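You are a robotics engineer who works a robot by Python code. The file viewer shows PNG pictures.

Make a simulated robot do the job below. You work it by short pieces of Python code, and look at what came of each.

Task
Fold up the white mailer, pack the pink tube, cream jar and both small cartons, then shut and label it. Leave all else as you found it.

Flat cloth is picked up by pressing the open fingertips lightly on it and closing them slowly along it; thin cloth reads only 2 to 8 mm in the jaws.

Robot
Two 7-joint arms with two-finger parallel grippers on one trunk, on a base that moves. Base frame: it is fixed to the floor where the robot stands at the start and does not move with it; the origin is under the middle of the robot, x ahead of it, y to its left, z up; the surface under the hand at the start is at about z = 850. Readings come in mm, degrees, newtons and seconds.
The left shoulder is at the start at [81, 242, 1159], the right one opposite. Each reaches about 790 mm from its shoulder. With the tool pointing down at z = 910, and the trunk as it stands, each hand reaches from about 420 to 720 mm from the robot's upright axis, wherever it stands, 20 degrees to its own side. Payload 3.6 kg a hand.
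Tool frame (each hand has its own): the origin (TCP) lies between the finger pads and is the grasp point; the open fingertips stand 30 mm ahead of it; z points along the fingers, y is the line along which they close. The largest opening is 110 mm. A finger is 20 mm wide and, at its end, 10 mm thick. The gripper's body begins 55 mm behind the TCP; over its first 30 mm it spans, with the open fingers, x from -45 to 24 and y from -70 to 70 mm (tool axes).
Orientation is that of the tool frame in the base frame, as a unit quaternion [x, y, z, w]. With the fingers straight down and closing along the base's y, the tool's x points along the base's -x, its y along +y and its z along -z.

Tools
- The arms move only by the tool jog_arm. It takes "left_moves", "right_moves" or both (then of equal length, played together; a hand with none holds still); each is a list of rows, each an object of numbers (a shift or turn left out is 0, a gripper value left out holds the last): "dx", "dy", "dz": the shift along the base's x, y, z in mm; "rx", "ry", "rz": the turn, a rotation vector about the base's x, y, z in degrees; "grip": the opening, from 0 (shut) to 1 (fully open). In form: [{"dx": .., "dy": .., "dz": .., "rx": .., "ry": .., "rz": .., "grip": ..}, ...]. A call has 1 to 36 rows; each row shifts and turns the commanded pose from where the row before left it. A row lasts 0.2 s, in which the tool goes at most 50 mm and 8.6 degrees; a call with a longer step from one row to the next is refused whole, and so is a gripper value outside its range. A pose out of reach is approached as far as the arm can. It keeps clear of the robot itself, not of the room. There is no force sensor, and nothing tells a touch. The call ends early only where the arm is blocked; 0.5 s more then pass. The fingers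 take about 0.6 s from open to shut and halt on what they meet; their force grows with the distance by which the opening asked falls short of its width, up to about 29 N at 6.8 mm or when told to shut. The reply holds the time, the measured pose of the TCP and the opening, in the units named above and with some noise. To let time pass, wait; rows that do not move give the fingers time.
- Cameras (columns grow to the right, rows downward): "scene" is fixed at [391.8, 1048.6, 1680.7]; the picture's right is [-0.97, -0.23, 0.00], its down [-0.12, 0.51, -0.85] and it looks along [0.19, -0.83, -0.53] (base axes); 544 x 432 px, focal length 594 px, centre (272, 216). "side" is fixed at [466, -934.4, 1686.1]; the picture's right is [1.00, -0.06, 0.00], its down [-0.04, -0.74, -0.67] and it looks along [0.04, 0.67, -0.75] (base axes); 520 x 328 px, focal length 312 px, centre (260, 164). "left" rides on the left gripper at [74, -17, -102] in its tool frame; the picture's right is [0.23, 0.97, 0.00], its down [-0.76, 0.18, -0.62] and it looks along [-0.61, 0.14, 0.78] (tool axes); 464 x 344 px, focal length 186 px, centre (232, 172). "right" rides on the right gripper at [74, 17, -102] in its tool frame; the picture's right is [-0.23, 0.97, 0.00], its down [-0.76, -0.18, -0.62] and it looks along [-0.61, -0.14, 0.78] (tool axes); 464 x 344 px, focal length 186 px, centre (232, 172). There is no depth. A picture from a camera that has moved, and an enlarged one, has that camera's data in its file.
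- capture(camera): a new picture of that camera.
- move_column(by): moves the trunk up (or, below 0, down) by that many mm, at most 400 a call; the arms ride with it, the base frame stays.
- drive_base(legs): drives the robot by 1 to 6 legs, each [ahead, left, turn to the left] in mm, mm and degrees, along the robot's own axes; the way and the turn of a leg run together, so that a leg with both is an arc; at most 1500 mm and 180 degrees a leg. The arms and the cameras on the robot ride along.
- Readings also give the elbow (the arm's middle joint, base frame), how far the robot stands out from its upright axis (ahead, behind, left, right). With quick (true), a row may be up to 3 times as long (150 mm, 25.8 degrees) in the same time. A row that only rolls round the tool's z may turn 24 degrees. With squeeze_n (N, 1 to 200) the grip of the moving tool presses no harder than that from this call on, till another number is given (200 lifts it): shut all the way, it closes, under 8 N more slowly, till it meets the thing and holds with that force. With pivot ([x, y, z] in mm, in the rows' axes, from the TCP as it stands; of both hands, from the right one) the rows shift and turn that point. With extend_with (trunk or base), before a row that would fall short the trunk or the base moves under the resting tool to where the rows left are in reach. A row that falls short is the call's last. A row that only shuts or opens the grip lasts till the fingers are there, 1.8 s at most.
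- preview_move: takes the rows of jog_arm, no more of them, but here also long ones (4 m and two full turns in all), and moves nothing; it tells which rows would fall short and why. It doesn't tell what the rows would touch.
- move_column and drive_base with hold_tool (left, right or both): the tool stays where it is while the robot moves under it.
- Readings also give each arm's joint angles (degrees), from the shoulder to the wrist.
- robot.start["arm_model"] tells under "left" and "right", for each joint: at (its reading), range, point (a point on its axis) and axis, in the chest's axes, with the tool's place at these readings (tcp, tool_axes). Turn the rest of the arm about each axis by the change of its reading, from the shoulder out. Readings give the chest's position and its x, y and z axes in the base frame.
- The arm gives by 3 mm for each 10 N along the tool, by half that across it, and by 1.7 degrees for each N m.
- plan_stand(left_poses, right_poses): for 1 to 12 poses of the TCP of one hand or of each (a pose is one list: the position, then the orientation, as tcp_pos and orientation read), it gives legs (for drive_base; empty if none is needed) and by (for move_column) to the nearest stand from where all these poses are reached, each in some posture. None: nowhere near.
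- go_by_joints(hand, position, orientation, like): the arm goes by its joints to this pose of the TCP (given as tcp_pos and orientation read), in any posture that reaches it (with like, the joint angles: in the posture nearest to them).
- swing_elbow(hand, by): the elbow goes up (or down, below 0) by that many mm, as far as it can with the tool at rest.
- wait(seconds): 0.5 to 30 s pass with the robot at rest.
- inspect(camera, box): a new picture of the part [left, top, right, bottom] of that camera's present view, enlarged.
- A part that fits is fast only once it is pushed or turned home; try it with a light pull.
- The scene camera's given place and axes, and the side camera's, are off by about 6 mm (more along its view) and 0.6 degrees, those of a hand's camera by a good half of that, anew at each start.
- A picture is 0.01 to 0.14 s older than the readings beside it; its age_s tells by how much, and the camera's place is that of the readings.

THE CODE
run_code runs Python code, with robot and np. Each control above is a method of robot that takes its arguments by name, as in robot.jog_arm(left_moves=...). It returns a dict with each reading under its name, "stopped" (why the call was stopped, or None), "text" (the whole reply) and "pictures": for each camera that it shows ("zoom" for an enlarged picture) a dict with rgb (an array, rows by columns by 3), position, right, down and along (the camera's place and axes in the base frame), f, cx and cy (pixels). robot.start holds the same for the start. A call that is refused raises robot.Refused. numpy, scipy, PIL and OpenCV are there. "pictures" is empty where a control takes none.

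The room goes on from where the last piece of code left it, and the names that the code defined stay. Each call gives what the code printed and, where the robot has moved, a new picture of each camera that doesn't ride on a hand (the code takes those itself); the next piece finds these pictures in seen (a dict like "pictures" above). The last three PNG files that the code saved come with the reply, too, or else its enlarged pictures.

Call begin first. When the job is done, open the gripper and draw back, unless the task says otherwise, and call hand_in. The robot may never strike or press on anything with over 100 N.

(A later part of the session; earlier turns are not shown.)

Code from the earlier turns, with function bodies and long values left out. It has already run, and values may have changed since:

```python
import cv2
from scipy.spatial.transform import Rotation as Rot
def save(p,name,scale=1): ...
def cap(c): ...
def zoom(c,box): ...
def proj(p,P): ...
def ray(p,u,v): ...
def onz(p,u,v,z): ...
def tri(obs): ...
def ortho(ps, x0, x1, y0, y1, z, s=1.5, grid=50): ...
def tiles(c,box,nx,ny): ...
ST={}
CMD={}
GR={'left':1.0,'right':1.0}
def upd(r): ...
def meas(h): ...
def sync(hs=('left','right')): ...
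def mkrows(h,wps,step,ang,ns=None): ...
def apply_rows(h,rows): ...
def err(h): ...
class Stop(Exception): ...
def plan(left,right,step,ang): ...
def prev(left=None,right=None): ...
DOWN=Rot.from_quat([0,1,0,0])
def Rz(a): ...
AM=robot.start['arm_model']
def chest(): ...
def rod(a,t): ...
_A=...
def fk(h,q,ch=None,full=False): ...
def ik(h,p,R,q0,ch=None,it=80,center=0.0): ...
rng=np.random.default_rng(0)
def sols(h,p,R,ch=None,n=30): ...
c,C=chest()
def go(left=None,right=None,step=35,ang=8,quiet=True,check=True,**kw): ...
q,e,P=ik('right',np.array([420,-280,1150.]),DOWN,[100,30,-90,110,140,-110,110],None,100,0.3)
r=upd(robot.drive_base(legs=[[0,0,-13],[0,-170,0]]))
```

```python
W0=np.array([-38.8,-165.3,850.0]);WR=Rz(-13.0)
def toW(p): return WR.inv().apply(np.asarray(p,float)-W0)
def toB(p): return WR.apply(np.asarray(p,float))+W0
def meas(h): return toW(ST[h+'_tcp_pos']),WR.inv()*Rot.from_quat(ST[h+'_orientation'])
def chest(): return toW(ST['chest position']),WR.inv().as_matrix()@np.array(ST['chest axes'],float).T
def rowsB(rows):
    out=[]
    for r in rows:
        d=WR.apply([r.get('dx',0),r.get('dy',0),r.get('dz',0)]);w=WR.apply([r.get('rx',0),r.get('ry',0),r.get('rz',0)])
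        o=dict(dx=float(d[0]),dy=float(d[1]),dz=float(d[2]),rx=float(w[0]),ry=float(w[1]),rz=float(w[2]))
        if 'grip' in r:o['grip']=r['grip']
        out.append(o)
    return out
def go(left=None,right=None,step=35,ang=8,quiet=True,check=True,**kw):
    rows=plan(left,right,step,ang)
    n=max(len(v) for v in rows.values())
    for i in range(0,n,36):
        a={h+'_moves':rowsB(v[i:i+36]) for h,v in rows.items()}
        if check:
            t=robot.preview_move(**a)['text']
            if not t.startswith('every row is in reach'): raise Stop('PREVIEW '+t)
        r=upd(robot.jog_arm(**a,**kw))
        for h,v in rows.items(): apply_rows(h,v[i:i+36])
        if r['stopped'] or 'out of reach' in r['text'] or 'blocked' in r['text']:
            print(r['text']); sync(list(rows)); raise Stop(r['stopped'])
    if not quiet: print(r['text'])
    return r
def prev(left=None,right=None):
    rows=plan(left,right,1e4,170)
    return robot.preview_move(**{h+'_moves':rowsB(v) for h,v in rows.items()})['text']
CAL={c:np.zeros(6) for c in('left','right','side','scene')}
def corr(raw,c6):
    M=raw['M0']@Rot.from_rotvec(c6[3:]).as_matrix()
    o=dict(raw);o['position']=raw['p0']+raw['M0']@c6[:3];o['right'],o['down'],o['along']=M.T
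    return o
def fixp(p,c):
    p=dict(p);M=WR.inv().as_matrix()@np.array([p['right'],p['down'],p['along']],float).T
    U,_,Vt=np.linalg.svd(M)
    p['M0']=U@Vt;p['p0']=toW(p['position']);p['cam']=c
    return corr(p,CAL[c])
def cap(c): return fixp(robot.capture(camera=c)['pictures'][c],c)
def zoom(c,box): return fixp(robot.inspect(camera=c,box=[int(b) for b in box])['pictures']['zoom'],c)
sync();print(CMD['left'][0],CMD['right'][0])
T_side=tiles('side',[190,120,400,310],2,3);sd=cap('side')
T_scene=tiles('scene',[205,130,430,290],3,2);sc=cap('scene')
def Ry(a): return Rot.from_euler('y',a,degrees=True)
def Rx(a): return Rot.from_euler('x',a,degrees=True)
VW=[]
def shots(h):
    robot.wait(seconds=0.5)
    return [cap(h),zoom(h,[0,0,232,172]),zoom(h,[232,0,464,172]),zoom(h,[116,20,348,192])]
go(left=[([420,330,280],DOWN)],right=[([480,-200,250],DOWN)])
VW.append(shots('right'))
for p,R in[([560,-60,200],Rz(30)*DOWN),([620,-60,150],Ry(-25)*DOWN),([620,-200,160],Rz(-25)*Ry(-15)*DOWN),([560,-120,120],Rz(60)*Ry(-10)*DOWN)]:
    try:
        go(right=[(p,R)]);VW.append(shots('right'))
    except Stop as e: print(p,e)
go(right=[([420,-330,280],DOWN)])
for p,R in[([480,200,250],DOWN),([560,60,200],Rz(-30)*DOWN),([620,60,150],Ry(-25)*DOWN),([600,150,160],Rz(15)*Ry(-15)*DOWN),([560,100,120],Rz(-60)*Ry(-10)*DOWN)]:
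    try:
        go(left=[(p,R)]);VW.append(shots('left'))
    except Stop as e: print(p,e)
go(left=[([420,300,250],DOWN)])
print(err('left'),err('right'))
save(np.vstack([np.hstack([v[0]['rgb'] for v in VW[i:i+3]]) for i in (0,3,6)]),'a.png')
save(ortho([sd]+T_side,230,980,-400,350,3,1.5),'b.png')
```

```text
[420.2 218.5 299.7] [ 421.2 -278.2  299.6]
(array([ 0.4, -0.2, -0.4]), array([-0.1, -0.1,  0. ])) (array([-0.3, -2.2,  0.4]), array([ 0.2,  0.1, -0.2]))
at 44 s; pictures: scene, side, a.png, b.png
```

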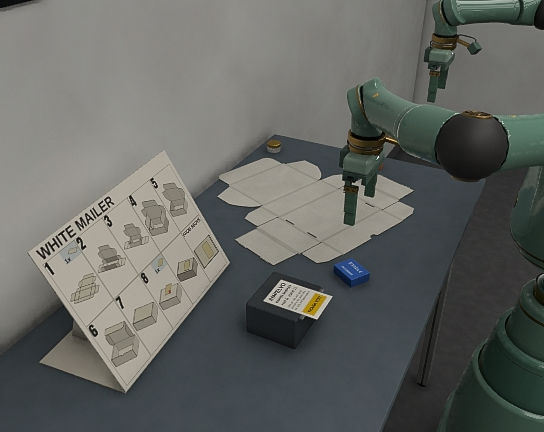

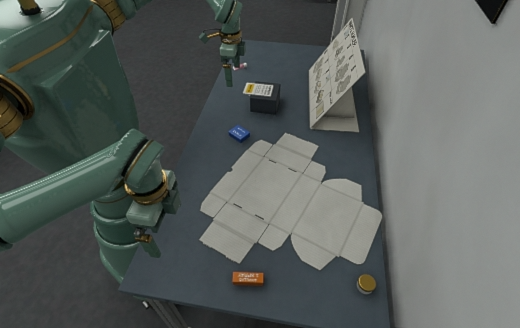

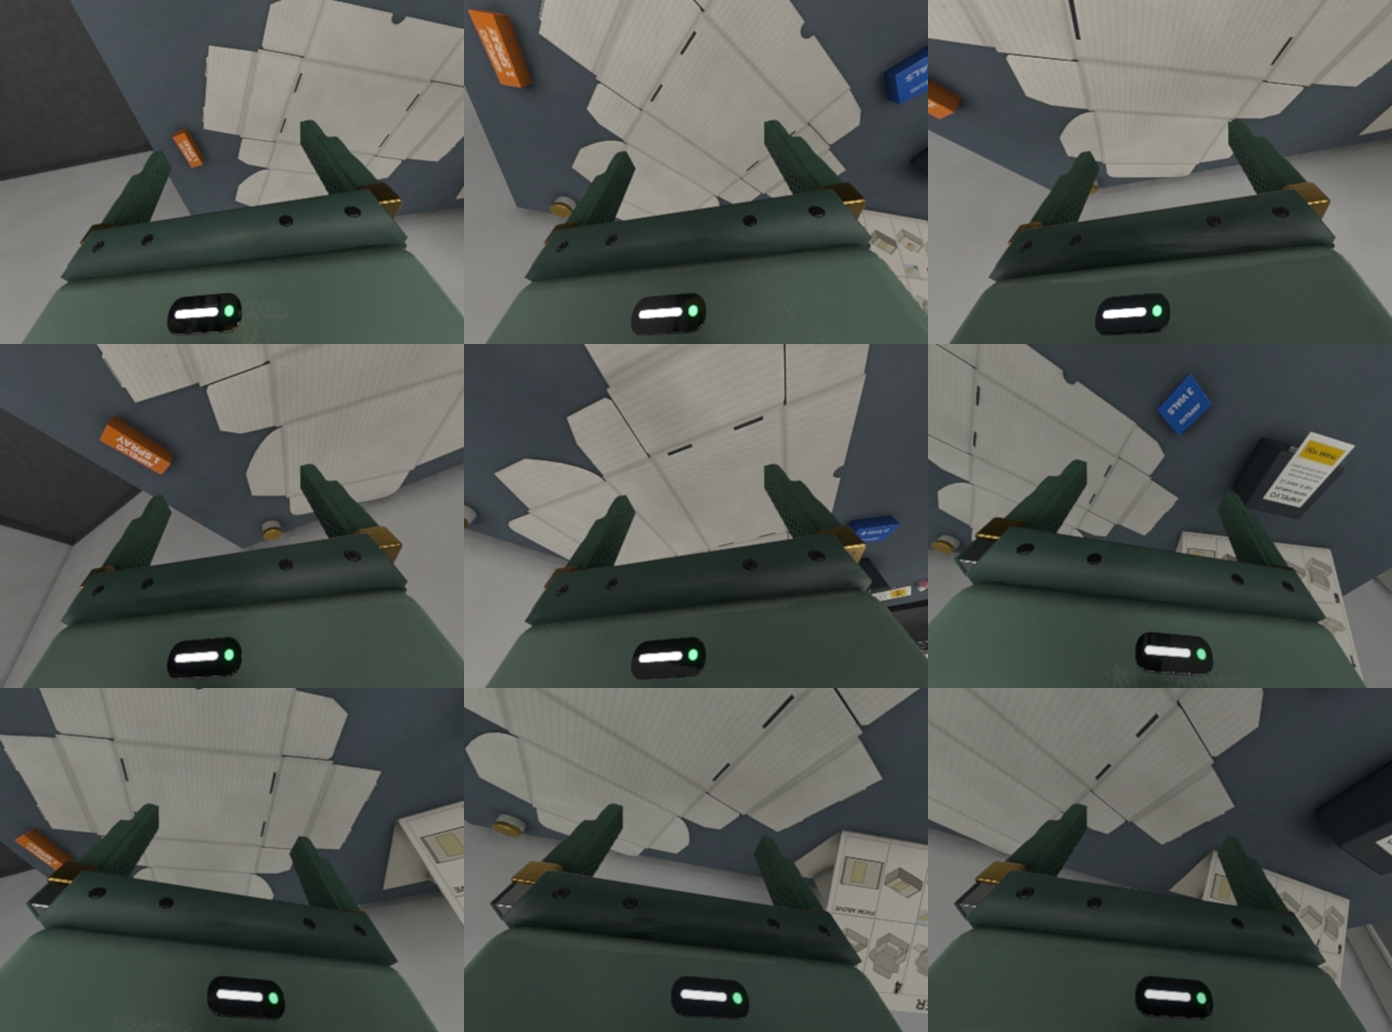

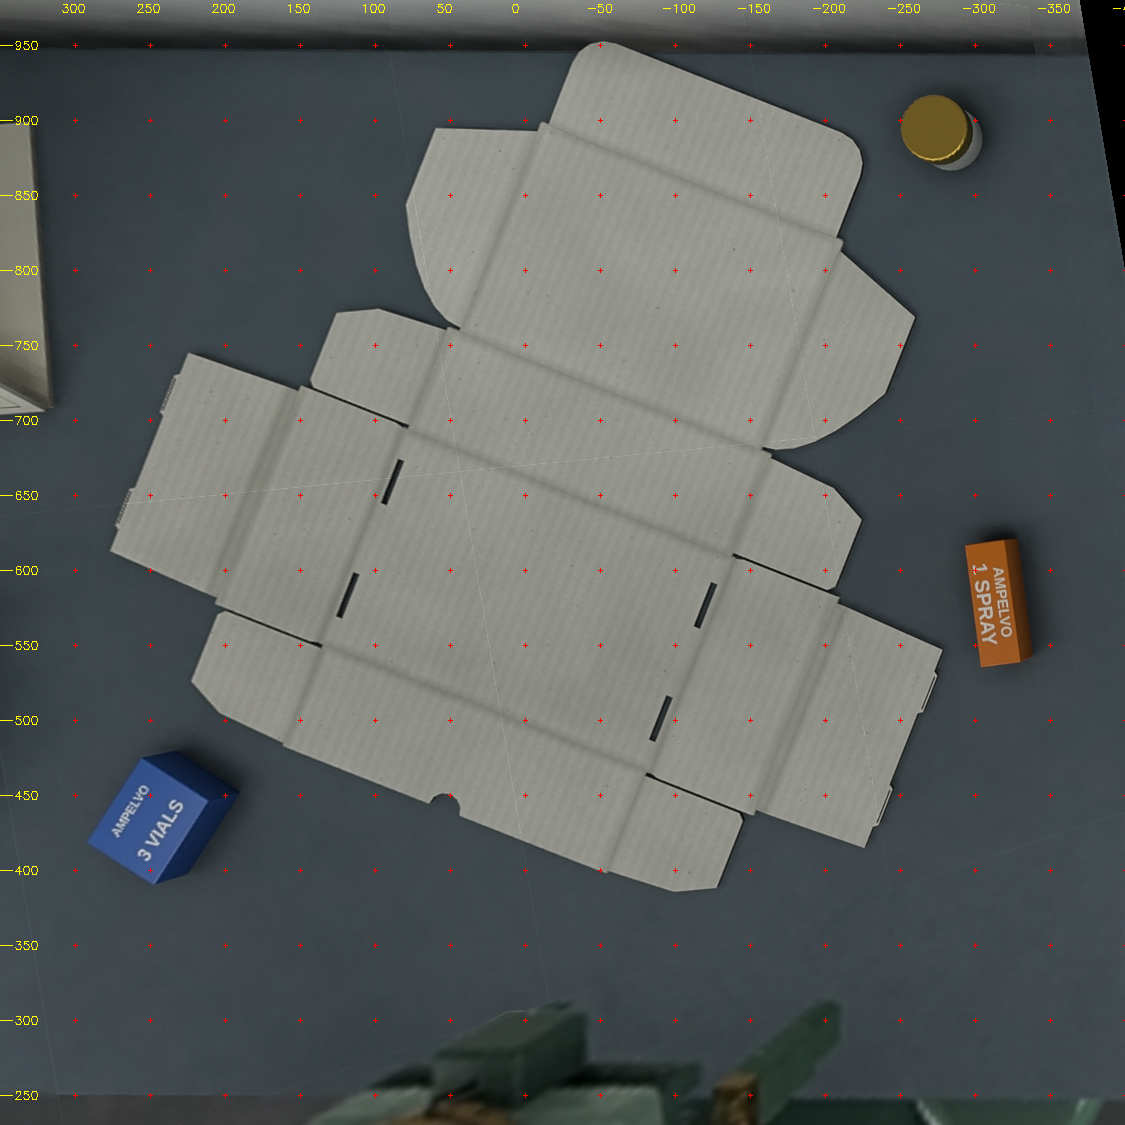

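```python
from scipy.optimize import least_squares
fpx=[(392,482),(347,595),(705,605),(660,718),(188,353),(110,551),(942,650),(864,847),(336,313),(191,681),(862,520),(716,887),(436,128),(406,204),(915,317),(445,798),(312,385),(218,608),(838,595),(748,816),(455,328),(765,450),(546,126),(840,243),(600,43),(860,155)]
F0=np.array([[980-v/1.5,350-u/1.5] for u,v in fpx])
views=[[sd]+T_side,[sc]+T_scene]+VW
def best_pic(v,P,hs):
    b=None
    for p in v:
        c=proj(p,[[P[0]+a*hs,P[1]+bb*hs,P[2]] for a in(-1,1) for bb in(-1,1)]);h,w=p['rgb'].shape[:2]
        if (np.array(P)-p['position'])@p['along']>0 and c.min()>0 and c[:,0].max()<w and c[:,1].max()<h and (b is None or p['f']>b['f']): b=p
    return b
def gray(a): return cv2.cvtColor(a,cv2.COLOR_RGB2GRAY)
S=3
TPL=[gray(ortho(views[0],f[0]-20,f[0]+20,f[1]-20,f[1]+20,3,S,0)) for f in F0]
def match(F,z,sr):
    obs=[]
    for vi,v in enumerate(views):
        v=[corr(p,CAL[p['cam']]) for p in v]
        for k,f in enumerate(F):
            p=best_pic(v,[f[0],f[1],z],20)
            if p is None: continue
            hs=20+(sr if vi!=1 else max(sr,sr*2.5))
            im=gray(ortho(p,f[0]-hs,f[0]+hs,f[1]-hs,f[1]+hs,z,S,0))
            m=cv2.matchTemplate(im,TPL[k],cv2.TM_CCOEFF_NORMED);_,mx,_,(u,w)=cv2.minMaxLoc(m)
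            if mx<(0.9 if k>3 else 0.8) or u in(0,m.shape[1]-1) or w in (0,m.shape[0]-1): continue
            P=[f[0]+hs-(w/S+20),f[1]+hs-(u/S+20),z]
            obs.append((vi,k,p,proj(p,P)))
    return obs
cams=['left','right','side','scene']
def solve(obs,F,z,zfix=None):
    def res(x):
        cal={c:x[6*i:6*i+6]*[1,1,1,.01,.01,.01] for i,c in enumerate(cams)};Fx=x[25:].reshape(-1,2);out=[]
        cache={}
        for vi,k,p,uv in obs:
            if id(p) not in cache: cache[id(p)]=corr(p,cal[p['cam']])
            out.append((onz(cache[id(p)],uv[0],uv[1],x[24])[:2]-Fx[k])/0.6)
        pri=np.r_[x[:12]/np.tile([3,3,3,.5,.5,.5],2),x[12:24]/np.tile([6,6,10,1,1,1],2),(x[24]-(3 if zfix is None else zfix))/(10 if zfix is None else .05),(Fx-F).ravel()/50]
        return np.r_[np.concatenate(out),pri]
    x0=np.r_[np.concatenate([CAL[c]/[1,1,1,.01,.01,.01] for c in cams]),z,F.ravel()]
    s=least_squares(res,x0,loss='soft_l1',max_nfev=25)
    for i,c in enumerate(cams): CAL[c]=s.x[6*i:6*i+6]*[1,1,1,.01,.01,.01]
    r=s.fun[:2*len(obs)].reshape(-1,2)*.6
    print('n',len(obs),'z',s.x[24],'median',np.median(np.linalg.norm(r,axis=1)),[ (vi,sum(o[0]==vi for o in obs),round(float(np.median([np.linalg.norm(r[i]) for i,o in enumerate(obs) if o[0]==vi] or [0])),1)) for vi in range(len(views))])
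    return s.x[25:].reshape(-1,2),s.x[24]
F,zb=F0.copy(),3
for sr in(16,6):
    obs=match(F,zb,sr);F,zb=solve(obs,F,zb)
for c in cams: print(c,CAL[c][:3],np.degrees(CAL[c][3:]).round(2).tolist())
print(F[:4]-F0[:4])
```

```text
n 160 z 3.369305843093947 median 0.42931009690505983 [(0, 26, 0.3), (1, 25, 0.2), (2, 14, 0.3), (3, 12, 0.5), (4, 11, 1.4), (5, 9, 0.4), (6, 9, 0.4), (7, 13, 0.6), (8, 12, 0.6), (9, 13, 0.6), (10, 6, 0.2), (11, 10, 1.0)]
n 164 z 3.4934599947983256 median 0.4028028691776784 [(0, 26, 0.3), (1, 25, 0.2), (2, 14, 0.3), (3, 13, 0.4), (4, 11, 1.8), (5, 9, 0.3), (6, 10, 0.4), (7, 13, 0.6), (8, 12, 0.6), (9, 13, 0.6), (10, 8, 0.2), (11, 10, 1.0)]
left [ 2.1  1.6 -0.8] [0.1, -0.1, -0.0]
right [ 0.6 -1.7 -1.9] [0.07, 0.14, 0.0]
side [1.9 0.3 6.1] [0.03, 0.22, 0.2]
scene [6.2 9.  5. ] [0.08, 0.19, -0.49]
[[5.4 0.7]
 [6.  1. ]
 [4.8 1.9]
 [5.3 2.2]]
at 44 s; pictures: none, as the robot has not moved
```

```python
cb=F[:4].mean(0);dv=(F[0]+F[1]-F[2]-F[3])/2;yaw=np.degrees(np.arctan2(-dv[0],dv[1]))
print(cb,yaw,np.linalg.norm(dv)/2)
BOX=[cb[0],cb[1],yaw]
def b2w(p,B=None):
    B=B or BOX; return Rz(B[2]).apply(np.asarray(p,float))+[B[0],B[1],0]
def w2b(p,B=None):
    B=B or BOX; return Rz(-B[2]).apply(np.asarray(p,float)-[B[0],B[1],0])
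def inbox(p,B=None):
    B=B or BOX;o=dict(p);o['position']=w2b(p['position'],B)
    for k in('right','down','along'):o[k]=Rz(-B[2]).apply(p[k])
    return o
print(w2b(np.c_[F,np.zeros(len(F))])[:,:2].T)
v=[inbox(corr(p,CAL['side'])) for p in views[0]]
save(ortho(v,-170,380,-290,20,zb,2.5,20),'a.png')
c=proj(cap('side'),CMD['right'][0]+[0,0,50]);print(c)
z1=zoom('side',[c[0]-60,c[1]-60,c[0]+60,c[1]+50])
c=proj(cap('scene'),CMD['left'][0]+[0,0,50]);z2=zoom('scene',[c[0]-70,c[1]-70,c[0]+70,c[1]+60])
save(z1,'b.png',1.5);save(z2,'c.png',1.5)
```

```text
[585.3   0.8] -21.712431297190605 111.65362641801855
[[  40.3  -40.3   40.4  -40.4   70.6  -70.5   70.   -70.5  131.1 -131.2  130.9 -130.7  269.2  214.8  269.1 -141.7   80.8  -79.6   78.7  -79.7  150.5  150.1
   296.9  295.9  361.6  355.4]
 [ 111.4  111.9 -111.9 -111.4  268.6  268.9 -269.  -269.1  187.1  187.4 -188.1 -187.8  170.2  169.8 -171.7    2.   184.2  188.5 -191.4 -189.7  109.9 -111.2
   102.6 -107.2   89.3  -98.1]]
[158.4 207.2]
at 44 s; pictures: a.png, b.png, c.png
```

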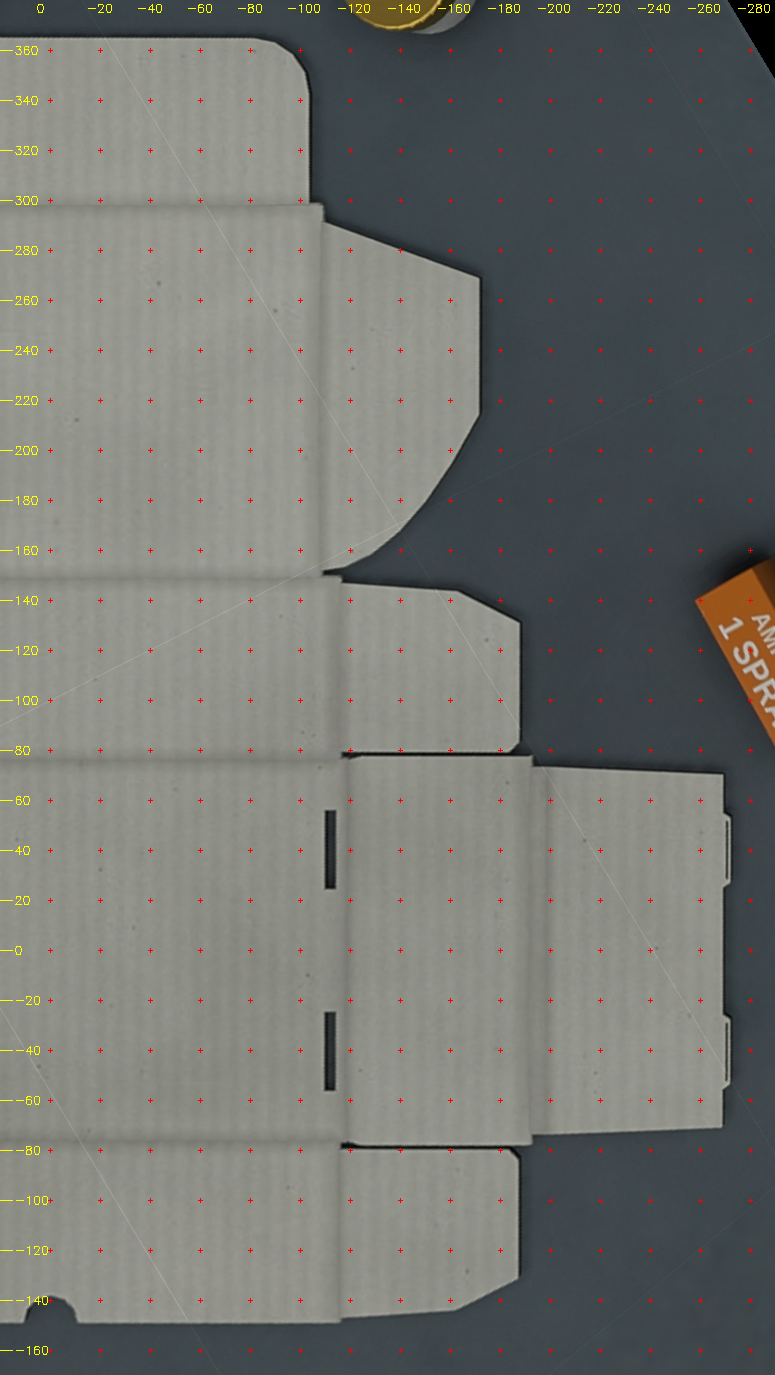

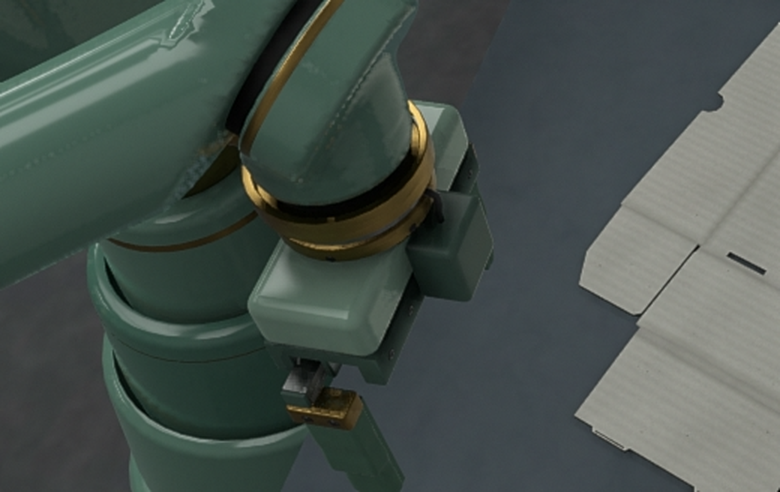

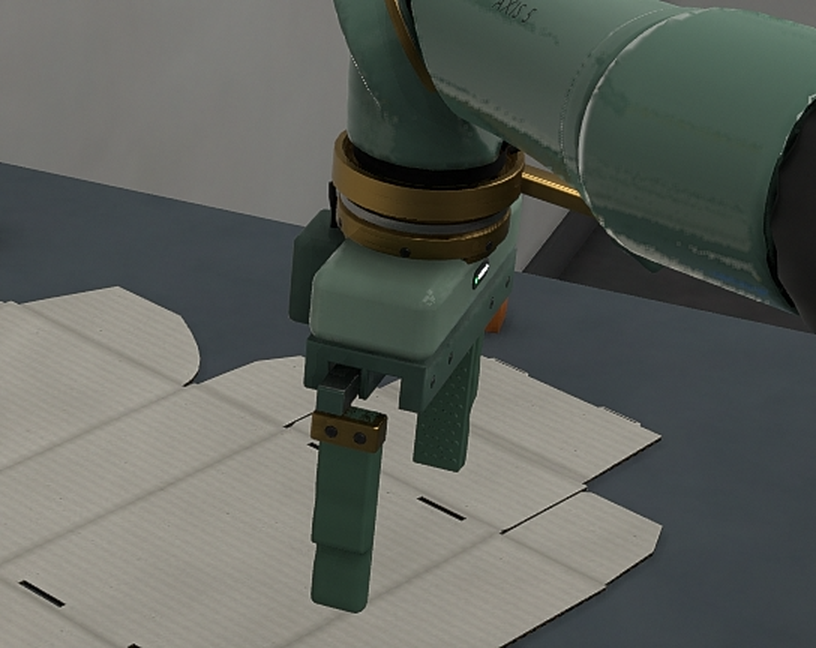

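```python
def zat(c,P,half=60,p0=None):
    p=p0 or cap(c);uv=proj(p,P);d=(np.array(P)-p['position'])@p['along'];r=max(half*p['f']/d,p['rgb'].shape[0]/12)
    h,w=p['rgb'].shape[:2];a=w/h
    r=min(r,h/2)
    u=np.clip(uv[0],r*a,w-r*a);v=np.clip(uv[1],r,h-r)
    return zoom(c,[u-r*a,v-r,u+r*a,v+r])
def mosaic(ps,name,cols=2,scale=1):
    ims=[p['rgb'] if isinstance(p,dict) else p for p in ps]
    H=max(i.shape[0] for i in ims);Wd=max(i.shape[1] for i in ims);rows=(len(ims)+cols-1)//cols
    o=np.zeros((H*rows,Wd*cols,3),np.uint8)
    for k,i in enumerate(ims): o[k//cols*H:k//cols*H+i.shape[0],k%cols*Wd:k%cols*Wd+i.shape[1]]=i
    save(o,name,scale)
Z={}
for n,P in dict(blue=[440,230,15],orange=[585,-320,15],jar=[890,-283,15],disp=[510,440,50]).items():
    for c in('side','scene'): Z[n,c]=zat(c,P,70)
for n,zz in(('blue',25),('orange',25),('jar',40),('disp',70)):
    pass
mosaic([Z[n,c] for n in('blue','orange') for c in('side','scene')],'a.png')
mosaic([Z[n,c] for n in('jar','disp') for c in('side','scene')],'b.png')
save(ortho([cap('side'),zat('side',[380,600,0],220)],230,760,300,950,0,1.2),'c.png')
```

```text
at 44 s; pictures: a.png, b.png, c.png
```

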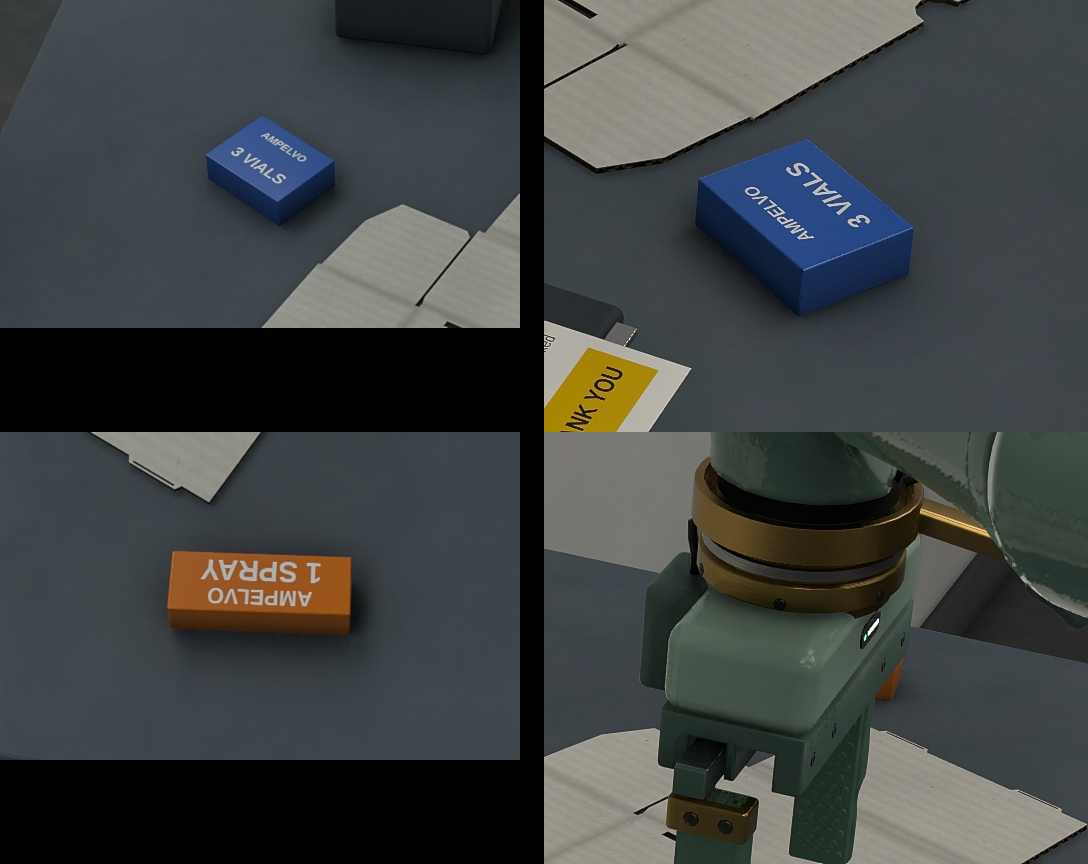

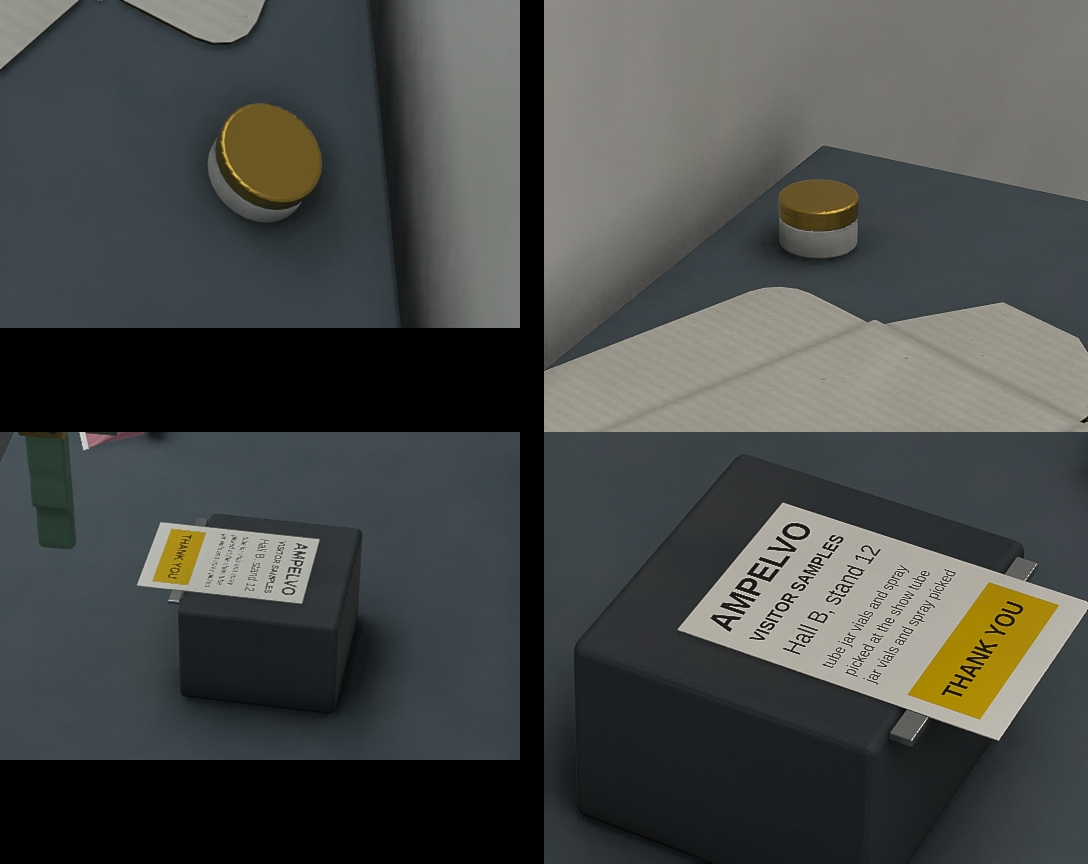

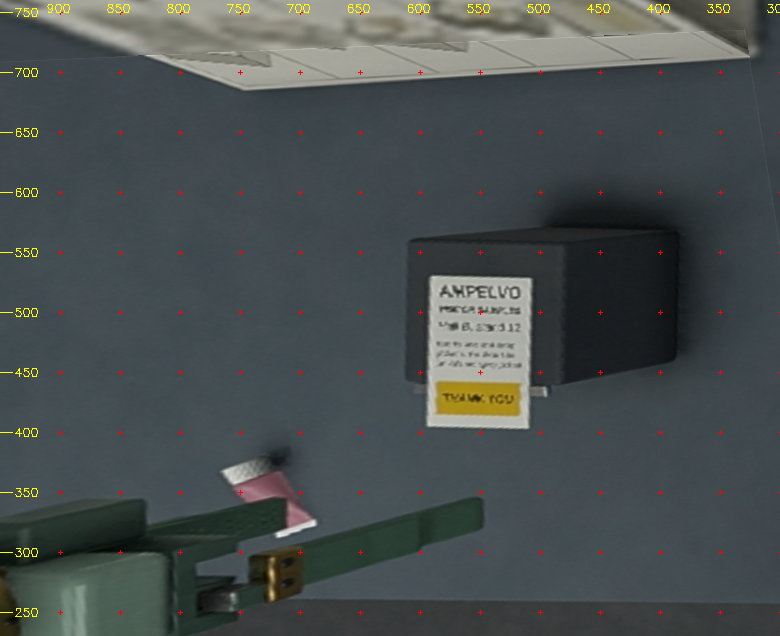

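```python
bs,bc=Z['blue','side'],Z['blue','scene']
BL=[]
for a,b in[((262,116),(804,270)),((206,156),(913,229)),((279,201),(808,140)),((335,163),(698,179))]:
    X,e=tri([(bs,*a),(bc,b[0]-544,b[1])]);BL.append(X);print('blue',X,np.round(e,1))
BL=np.array(BL)
ds,dc=Z['disp','side'],Z['disp','scene'];LB=[]
for a,b in[((160,522),(1000,740)),((320,539),(678,629)),((303,603),(783,503))]:
    X,e=tri([(ds,a[0],a[1]-432),(dc,b[0]-544,b[1]-432)]);LB.append(X);print('label',X,np.round(e,1))
print(onz(ds,137,585-432,LB[0][2]))
print('jar',tri([(Z['jar','side'],271,152),(Z['jar','scene'],818-544,196)]))
o=Z['orange','side']
for zz in(26,30):print([onz(o,u,v-432,zz) for u,v in[(173,551),(351,557),(351,614),(168,608)]])
print([onz(o,u,v-432,0) for u,v in[(170,628),(349,634)]])
def touch(h,d,maxd,inc=1.0,thr=0.6,verbose=False):
    # creep along d until the measured pose lags behind the command
    d=np.array(d,float)/np.linalg.norm(d);upd(robot.wait(seconds=0.5));e0=err(h)[0]@d;s=0
    while s<maxd:
        go(**{h:[(CMD[h][0]+d*inc,)]},check=False);s+=inc
        e=e0-err(h)[0]@d
        if verbose: print(round(s,1),meas(h)[0],round(e,2),err(h)[1])
        if e>thr: return True,meas(h)[0],e
    return False,meas(h)[0],e
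go(left=[([330,150,150],DOWN,0.0),([330,150,38],DOWN)])
print(touch('left',[0,0,-1],12,1.0,2.0,True),ST['left_opening'])
go(left=[([330,150,100],DOWN)])
```

```text
blue [431.8 271.2  22.2] [0.3 0.3]
blue [404.1 228.3  21.4] [0.3 0.3]
blue [458.4 193.8  22.4] [0.4 0.4]
blue [487.  235.2  21.4] [0.3 0.3]
label [428.7 481.6  76.5] [0.3 0.3]
label [542.9 479.   76.6] [0. 0.]
label [541.2 403.4  76.3] [0.2 0.2]
[427.1 405.2  76.5]
jar (array([ 890. , -282.3,   28.9]), [0.34963941555981526, 0.3496394155598057])
[array([ 542.8, -309.7,   26. ]), array([ 621.1, -299.6,   26. ]), array([ 625. , -324.6,   26. ]), array([ 546.2, -334.8,   26. ])]
[array([ 543.5, -311.3,   30. ]), array([ 621.3, -301.3,   30. ]), array([ 625.2, -326.1,   30. ]), array([ 546.8, -336.3,   30. ])]
[array([ 545.2, -333.8,    0. ]), array([ 624.2, -323.6,    0. ])]
1.0 [331.4 149.2  36.1] 0.5 [ 0.1 -0.1  0.1]
2.0 [331.9 149.6  37. ] 2.4 [0.1 0.  0.1]
(True, array([331.9, 149.6,  37. ]), np.float64(2.3999999999999773)) 0.0
at 49 s; pictures: scene, side
```

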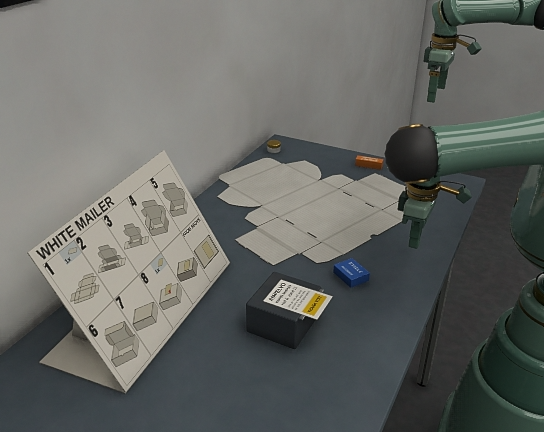

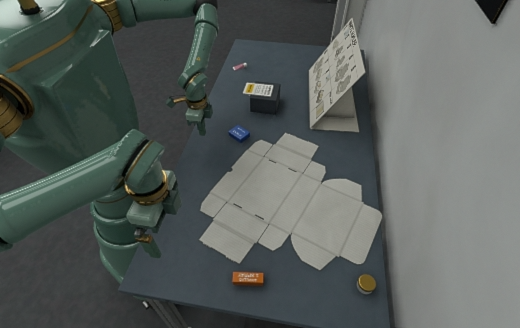

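```python
go(left=[([380,150,60],DOWN)])
def pr(h,tag=''): print(tag,'cmd',CMD[h][0],'meas',meas(h)[0],'err',*err(h),'open',ST[h+'_opening'],'chest',chest()[0])
pr('left')
for i in range(2): upd(robot.wait(seconds=0.5));pr('left','w')
for i in range(8):
    go(left=[(CMD['left'][0]+[0,0,-1],)],check=False);pr('left',ST['clock'])
for i in range(2): upd(robot.wait(seconds=0.5));pr('left','w')
for i in range(6):
    go(left=[(CMD['left'][0]+[1,0,0],),(None,),(None,)],check=False);pr('left',ST['clock'])
for i in range(6):
    go(left=[(CMD['left'][0]+[0,-1,0],),(None,),(None,)],check=False);pr('left',ST['clock'])
```

```text
cmd [380. 150.  60.] meas [380.4 150.5  59.4] err [ 0.4  0.5 -0.6] [0.1 0.1 0.1] open 0.0 chest [ 26.5  -1.5 440.4]
w cmd [380. 150.  60.] meas [380.7 150.6  59.1] err [ 0.7  0.6 -0.9] [ 0.1 -0.1  0.1] open 0.0 chest [ 26.6  -1.5 440.4]
w cmd [380. 150.  60.] meas [380.6 150.5  59.1] err [ 0.6  0.5 -0.9] [ 0.1 -0.1  0.1] open 0.0 chest [ 26.7  -1.4 440.4]
51.0 cmd [380. 150.  59.] meas [380.8 150.6  57.2] err [ 0.8  0.6 -1.8] [ 0.1 -0.1  0.1] open 0.0 chest [ 26.7  -1.4 440.4]
51.6 cmd [380. 150.  58.] meas [381.3 149.9  56.1] err [ 1.3 -0.1 -1.9] [ 0.1 -0.1  0.3] open 0.0 chest [ 26.7  -1.4 440.4]
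51.9 cmd [380. 150.  57.] meas [381.1 149.8  56.2] err [ 1.1 -0.2 -0.8] [ 0.1 -0.1  0.1] open 0.0 chest [ 26.7  -1.4 440.4]
52.4 cmd [380. 150.  56.] meas [380.5 147.9  55. ] err [ 0.5 -2.1 -1. ] [ 0.1 -0.1  0.1] open 0.0 chest [ 26.7  -1.4 440.4]
52.7 cmd [380. 150.  55.] meas [380.5 147.9  55. ] err [ 0.5 -2.1  0. ] [ 0.1 -0.1  0.1] open 0.0 chest [ 26.7  -1.4 440.4]
53.3 cmd [380. 150.  54.] meas [380.9 150.9  53.1] err [ 0.9  0.9 -0.9] [0.1 0.  0.3] open 0.0 chest [ 26.7  -1.4 440.4]
54.0 cmd [380. 150.  53.] meas [380.8 148.5  53.9] err [ 0.8 -1.5  0.9] [ 0.1 -0.1  0.1] open 0.0 chest [ 26.7  -1.4 440.4]
54.7 cmd [380. 150.  52.] meas [380.6 148.4  52.4] err [ 0.6 -1.6  0.4] [0.1 0.  0.1] open 0.0 chest [ 26.7  -1.4 440.4]
w cmd [380. 150.  52.] meas [380.9 148.3  52. ] err [ 0.9 -1.7  0. ] [0.1 0.  0.1] open 0.0 chest [ 26.7  -1.4 440.4]
w cmd [380. 150.  52.] meas [380.9 148.4  52. ] err [ 0.9 -1.6  0. ] [ 0.1 -0.1  0.1] open 0.0 chest [ 26.7  -1.4 440.4]
56.3 cmd [381. 150.  52.] meas [382.1 149.2  51.5] err [ 1.1 -0.8 -0.5] [0.1 0.  0.1] open 0.0 chest [ 26.7  -1.4 440.4]
57.1 cmd [382. 150.  52.] meas [383.4 149.1  50.1] err [ 1.4 -0.9 -1.9] [ 0.1 -0.1  0.1] open 0.0 chest [ 26.7  -1.4 440.4]
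57.8 cmd [383. 150.  52.] meas [383.7 150.   52.5] err [ 0.7 -0.   0.5] [ 0.1 -0.1  0.1] open 0.0 chest [ 26.7  -1.4 440.4]
58.5 cmd [384. 150.  52.] meas [384.1 149.9  52. ] err [ 0.1 -0.1  0. ] [ 0.1 -0.1  0.1] open 0.0 chest [ 26.7  -1.4 440.4]
59.3 cmd [385. 150.  52.] meas [385.2 148.2  51. ] err [ 0.2 -1.8 -1. ] [ 0.1 -0.1  0.1] open 0.0 chest [ 26.7  -1.4 440.4]
60.0 cmd [386. 150.  52.] meas [387.5 149.2  51.8] err [ 1.5 -0.8 -0.2] [ 0.1 -0.1  0.1] open 0.0 chest [ 26.7  -1.4 440.4]
60.7 cmd [386. 149.  52.] meas [386.7 148.7  52. ] err [ 0.7 -0.3  0. ] [ 0.1 -0.1  0.1] open 0.0 chest [ 26.7  -1.4 440.4]
61.4 cmd [386. 148.  52.] meas [386.8 148.7  52. ] err [0.8 0.7 0. ] [ 0.1 -0.1  0.1] open 0.0 chest [ 26.7  -1.4 440.4]
62.1 cmd [386. 147.  52.] meas [386.8 147.3  52. ] err [0.8 0.3 0. ] [ 0.1 -0.1  0.3] open 0.0 chest [ 26.7  -1.3 440.4]
62.8 cmd [386. 146.  52.] meas [388.  145.3  51.8] err [ 2.  -0.7 -0.2] [0.1 0.  0.1] open 0.0 chest [ 26.7  -1.4 440.4]
63.5 cmd [386. 145.  52.] meas [387.7 145.9  51.4] err [ 1.7  0.9 -0.6] [ 0.1 -0.1  0.1] open 0.0 chest [ 26.7  -1.4 440.4]
64.2 cmd [386. 144.  52.] meas [387.6 143.9  51.1] err [ 1.6 -0.1 -0.9] [ 0.1 -0.1  0.1] open 0.0 chest [ 26.7  -1.3 440.4]
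at 64 s; pictures: scene, side
```

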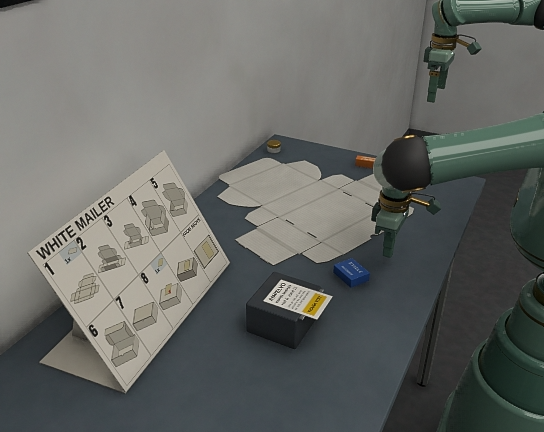

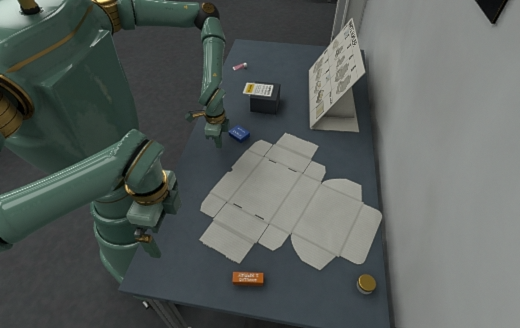

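```python
def arm(h): print(h,'q',np.array(ST[h+'_joint angles']),'elbow',toW(ST[h+'_elbow']))
arm('left')
go(left=[([360,150,36],DOWN)],step=10)
for i in range(5):
    go(left=[(CMD['left'][0]+[0,0,-2],),(None,)],check=False);pr('left');
arm('left')
go(left=[([360,150,110],DOWN)])
cB=BL.mean(0);e=(BL[3]+BL[2]-BL[0]-BL[1]);aB=np.degrees(np.arctan2(e[1],e[0]));print(cB,aB,np.linalg.norm(e)/2,np.linalg.norm(BL[0]-BL[1]))
go(left=[([cB[0],cB[1],110],Rz(aB)*DOWN,0.75),([cB[0],cB[1],70],)])
mosaic([cap('left'),zat('side',cB,90),zat('scene',cB,90)],'a.png',3)
```

```text
left q [  84.8   32.6 -116.7  106.5   92.3  -73.8  101.1] elbow [317.2 385.2 383. ]
 cmd [360. 150.  34.] meas [361.8 149.2  33.1] err [ 1.8 -0.8 -0.9] [ 0.1 -0.1  0.1] open 0.0 chest [ 26.7  -1.4 440.4]
 cmd [360. 150.  32.] meas [362.6 149.7  33. ] err [ 2.6 -0.3  1. ] [0.1 0.  0.1] open 0.0 chest [ 26.7  -1.4 440.4]
 cmd [360. 150.  30.] meas [361.7 149.6  29.7] err [ 1.7 -0.4 -0.3] [0.1 0.  0.3] open 0.0 chest [ 26.7  -1.4 440.4]
 cmd [360. 150.  28.] meas [361.7 149.6  29.7] err [ 1.7 -0.4  1.7] [0.1 0.  0.1] open 0.0 chest [ 25.2  -0.8 441.2]
 cmd [360. 150.  26.] meas [361.7 149.6  29.7] err [ 1.7 -0.4  3.7] [0.1 0.  0.1] open 0.0 chest [ 24.8  -0.8 441.3]
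left q [  81.7   33.8 -118.2  109.2   86.4  -72.5  104.5] elbow [311.6 393.  367.2]
[445.3 232.1  21.8] -32.80572242195849 65.13001661816656 51.016331701581734
at 71 s; pictures: scene, side, a.png
```

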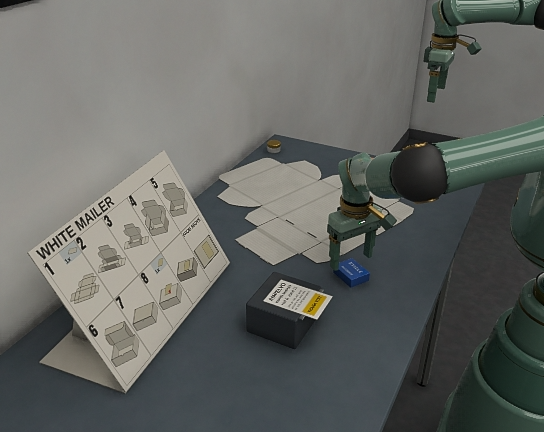

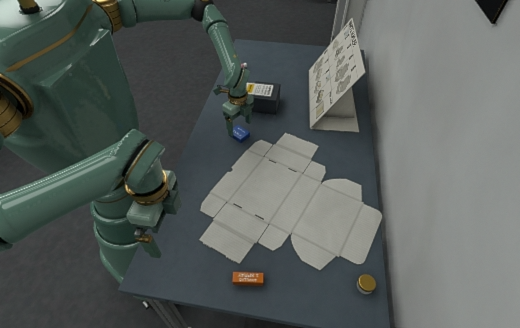

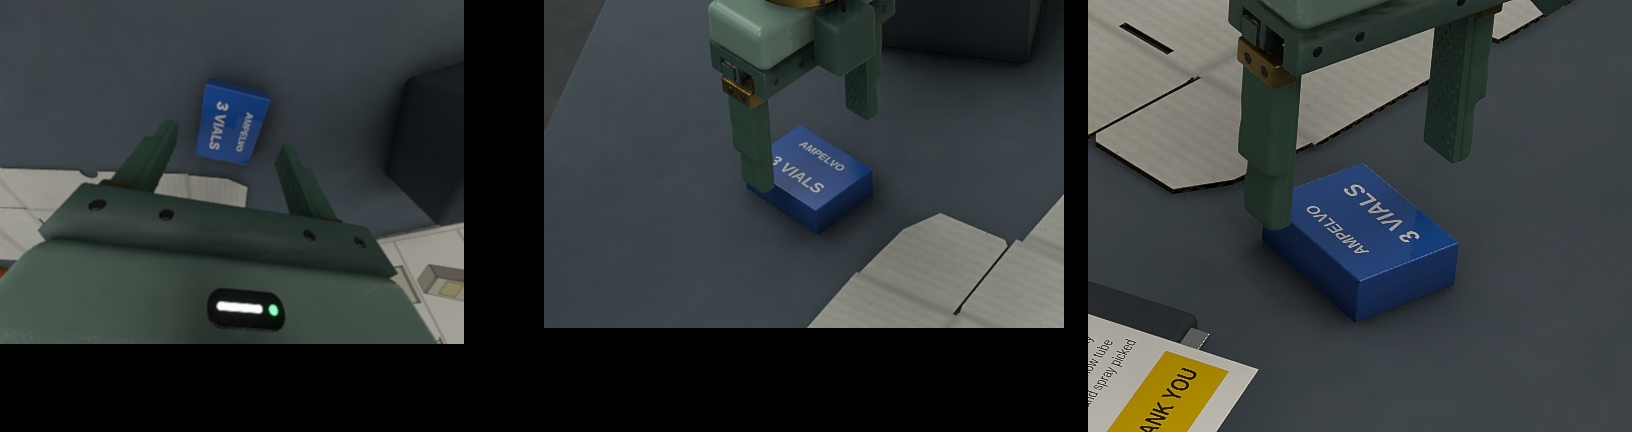

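```python
def grip(h,g,n=None):
    kw={} if n is None else dict(squeeze_n=n)
    r=upd(robot.jog_arm(**{h+'_moves':[dict(grip=float(g))]},**kw));GR[h]=g
    return ST[h+'_opening']
go(left=[([cB[0],cB[1],34],)],step=15)
print(grip('left',0,14))
go(left=[([cB[0],cB[1],110],)],step=25)
go(left=[([320,330,130],Rz(10)*DOWN),([320,560,110],Rz(30)*DOWN),([320,560,45],)])
go(left=[([320,560,34.5],)],step=6);pr('left')
grip('left',0.7)
go(left=[([320,560,150],),([380,300,180],DOWN)])
grip('left',0,200);grip('right',0,200)
BLUE=[320,560,30]
```

```text
51.4
 cmd [320.  560.   34.5] meas [322.2 559.4  31.8] err [ 2.2 -0.6 -2.7] [-0.1 -0.   0. ] open 51.4 chest [ 25.6  -0.8 442. ]
at 85 s; pictures: scene, side
```

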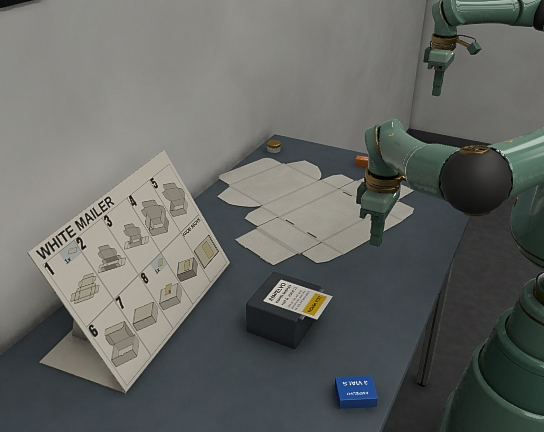

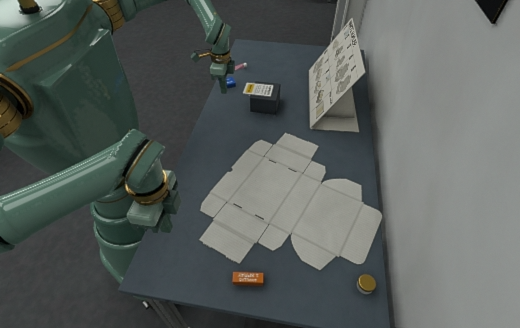

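```python
upd(robot.move_column(by=-90));sync();print(chest()[0]);pr('left');pr('right')
def tipP(tip,R): return np.array(tip,float)-R.apply([0,0,30])
def T(tip,R,g=None): return (tipP(tip,R),R,g)
def tipof(h): p,R=meas(h);return p+R.apply([0,0,30])
def onb(p,R=DOWN,B=None,g=None):
    B=B or BOX;return T(b2w(p,B),Rz(B[2])*R,g)
a,b=[-45,150],[-45,-150]
go(left=[onb(a+[80]),onb(a+[10])],right=[onb(b+[80]),onb(b+[10])])
go(left=[onb(a+[0.5]),(None,)],right=[onb(b+[0.5]),(None,)],step=4);pr('left');pr('right')
B1=[440,0,0]
Bs=[list(np.array(BOX)+(np.array(B1)-BOX)*t) for t in np.linspace(0,1,9)[1:]]
go(left=[onb(a+[0.5],B=B) for B in Bs],right=[onb(b+[0.5],B=B) for B in Bs],step=12);pr('left');pr('right')
BOX=B1
go(left=[onb(a+[60]),onb([-60,220,150])],right=[onb(b+[60]),onb([-60,-220,150])])
save(ortho([cap('scene'),cap('side')],230,850,-350,350,3,1.2),'a.png')
```

```text
[ 47.8  -1.1 353.2]
 cmd [381.5 299.1  90. ] meas [381.5 299.1  90. ] err [0. 0. 0.] [0. 0. 0.] open 0.0 chest [ 47.8  -1.1 353.2]
 cmd [ 419.1 -331.9  192. ] meas [ 419.1 -331.9  192. ] err [0. 0. 0.] [0. 0. 0.] open 0.0 chest [ 47.8  -1.1 353.2]
 cmd [599.  156.8  30.5] meas [600. 157.  32.] err [0.9 0.2 1.5] [0.1 0.1 0. ] open 0.0 chest [ 48.4  -0.4 353.5]
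 cmd [ 488.1 -122.    30.5] meas [ 487.6 -124.    33.5] err [-0.5 -2.   3. ] [-0.1 -0.2  0.3] open 0.0 chest [ 48.4  -0.4 353.5]
 cmd [395.  150.   30.5] meas [396.2 149.9  32.9] err [ 1.2 -0.1  2.4] [-0.2 -0.3 -0.1] open 0.0 chest [ 48.3  -1.3 351.8]
 cmd [ 395.  -150.    30.5] meas [ 396.8 -150.1   32.6] err [ 1.8 -0.1  2.1] [ 0.1 -0.2 -0.2] open 0.0 chest [ 48.3  -1.3 351.8]
at 97 s; pictures: scene, side, a.png
```

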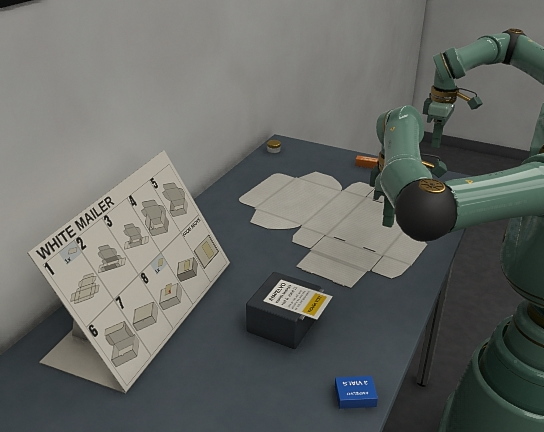

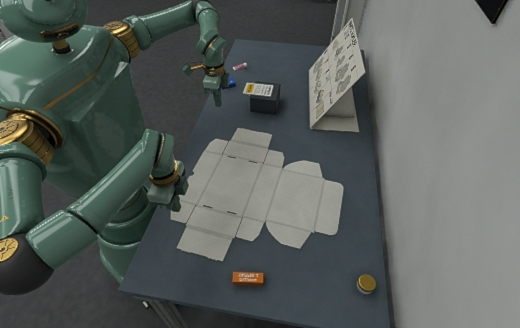

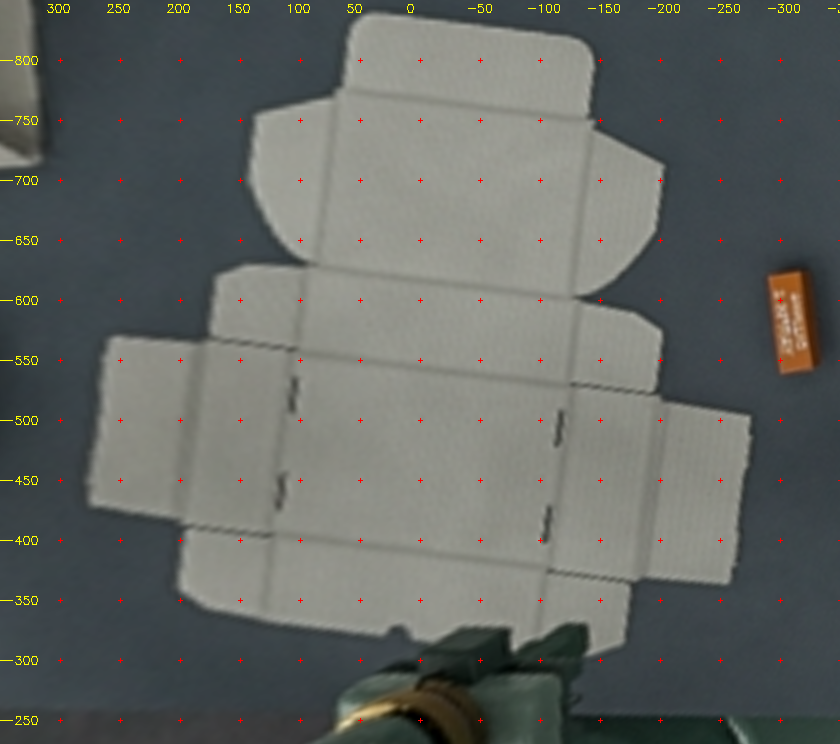

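```python
PAN={}
def addp(n,par,hp,hd,poly): PAN[n]=(par,np.array(hp+[1.5],float),np.array(hd,float),np.array([list(p)+[1.5] for p in poly],float))
addp('base',None,[0,0],[1,0,0],[(-76,-118.5),(76,-118.5),(76,118.5),(-76,118.5)])
addp('F','base',[-76,0],[0,1,0],[(-76,-116),(-76,116),(-149,116),(-149,12),(-139,5),(-139,-5),(-149,-12),(-149,-116)])
addp('B','base',[76,0],[0,-1,0],[(76,-116),(76,116),(149,116),(149,-116)])
addp('lid','B',[149,0],[0,-1,0],[(149,-108.5),(149,108.5),(298,108.5),(298,-108.5)])
addp('tuck','lid',[298,0],[0,-1,0],[(298,-103.5),(298,103.5),(343,103.5),(358,97),(365,82),(365,-82),(358,-97),(343,-103.5)])
for n,s in(('L',1),('R',-1)):
    addp('eF'+n,'F',[0,115*s],[s,0,0],[(-79.5,115*s),(-79.5,184*s),(-83,187.7*s),(-131,187.7*s),(-143.5,163*s),(-147,115*s)])
    addp('eB'+n,'B',[0,115*s],[s,0,0],[(79.5,115*s),(79.5,184*s),(83,187.7*s),(131,187.7*s),(143.5,163*s),(147,115*s)])
    addp('o'+n,'base',[0,118.5*s],[s,0,0],[(-78,118.5*s),(78,118.5*s),(78,192*s),(-78,192*s)])
    addp('s'+n,'o'+n,[0,191.5*s],[s,0,0],[(-74,191.5*s),(74,191.5*s),(74,198.5*s),(-74,198.5*s)])
    addp('i'+n,'s'+n,[0,198.5*s],[s,0,0],[(-74,198.5*s),(74,198.5*s),(70.5,269*s),(-70.5,269*s)])
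    addp('f'+n,'lid',[0,108*s],[s,0,0],[(152,108*s),(154,119*s),(161,132*s),(178,150*s),(196,162*s),(214.5,171*s),(269,171*s),(291,108*s)])
ANG={n:0.0 for n in PAN if n!='base'}
def frames(A=None,B=None):
    A={**ANG,**(A or {})};B=B or BOX;fr={}
    for n,(par,hp,hd,poly) in PAN.items():
        if par is None: fr[n]=(Rz(B[2]).as_matrix(),np.array([B[0],B[1],0.]))
        else:
            R,t=fr[par];Ri=rod(hd,np.radians(A[n]));fr[n]=(R@Ri,R@(hp-Ri@hp)+t)
    return fr
def pt(n,p,A=None,B=None):
    R,t=frames(A,B)[n];p=list(p)+[1.5]*(3-len(p));return R@np.array(p,float)+t
def polys(A=None,B=None):
    fr=frames(A,B);return {n:PAN[n][3]@fr[n][0].T+fr[n][1] for n in PAN}
SLOTS=[np.array([[a*25,b*109.7,3],[a*56,b*109.7,3],[a*56,b*113.7,3],[a*25,b*113.7,3]]) for a in(1,-1) for b in(1,-1)]
def over(p,A=None,B=None,only=None,sc=1):
    im=np.ascontiguousarray(p['rgb']).copy()
    if sc!=1: im=cv2.resize(im,None,fx=sc,fy=sc,interpolation=cv2.INTER_CUBIC)
    for n,P in polys(A,B).items():
        if only and n not in only: continue
        if ((P-p['position'])@p['along']).min()<5: continue
        cv2.polylines(im,[np.round((proj(p,P)*sc-.5)*16).astype(np.int32)],True,(255,40,40),1,cv2.LINE_AA,4)
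    return im
from matplotlib.path import Path as MPath
```

```text
Traceback (most recent call last):
  File "code17", line 36, in <module>
    from matplotlib.path import Path as MPath
ModuleNotFoundError: No module named 'matplotlib'
at 97 s; pictures: none, as the robot has not moved
```

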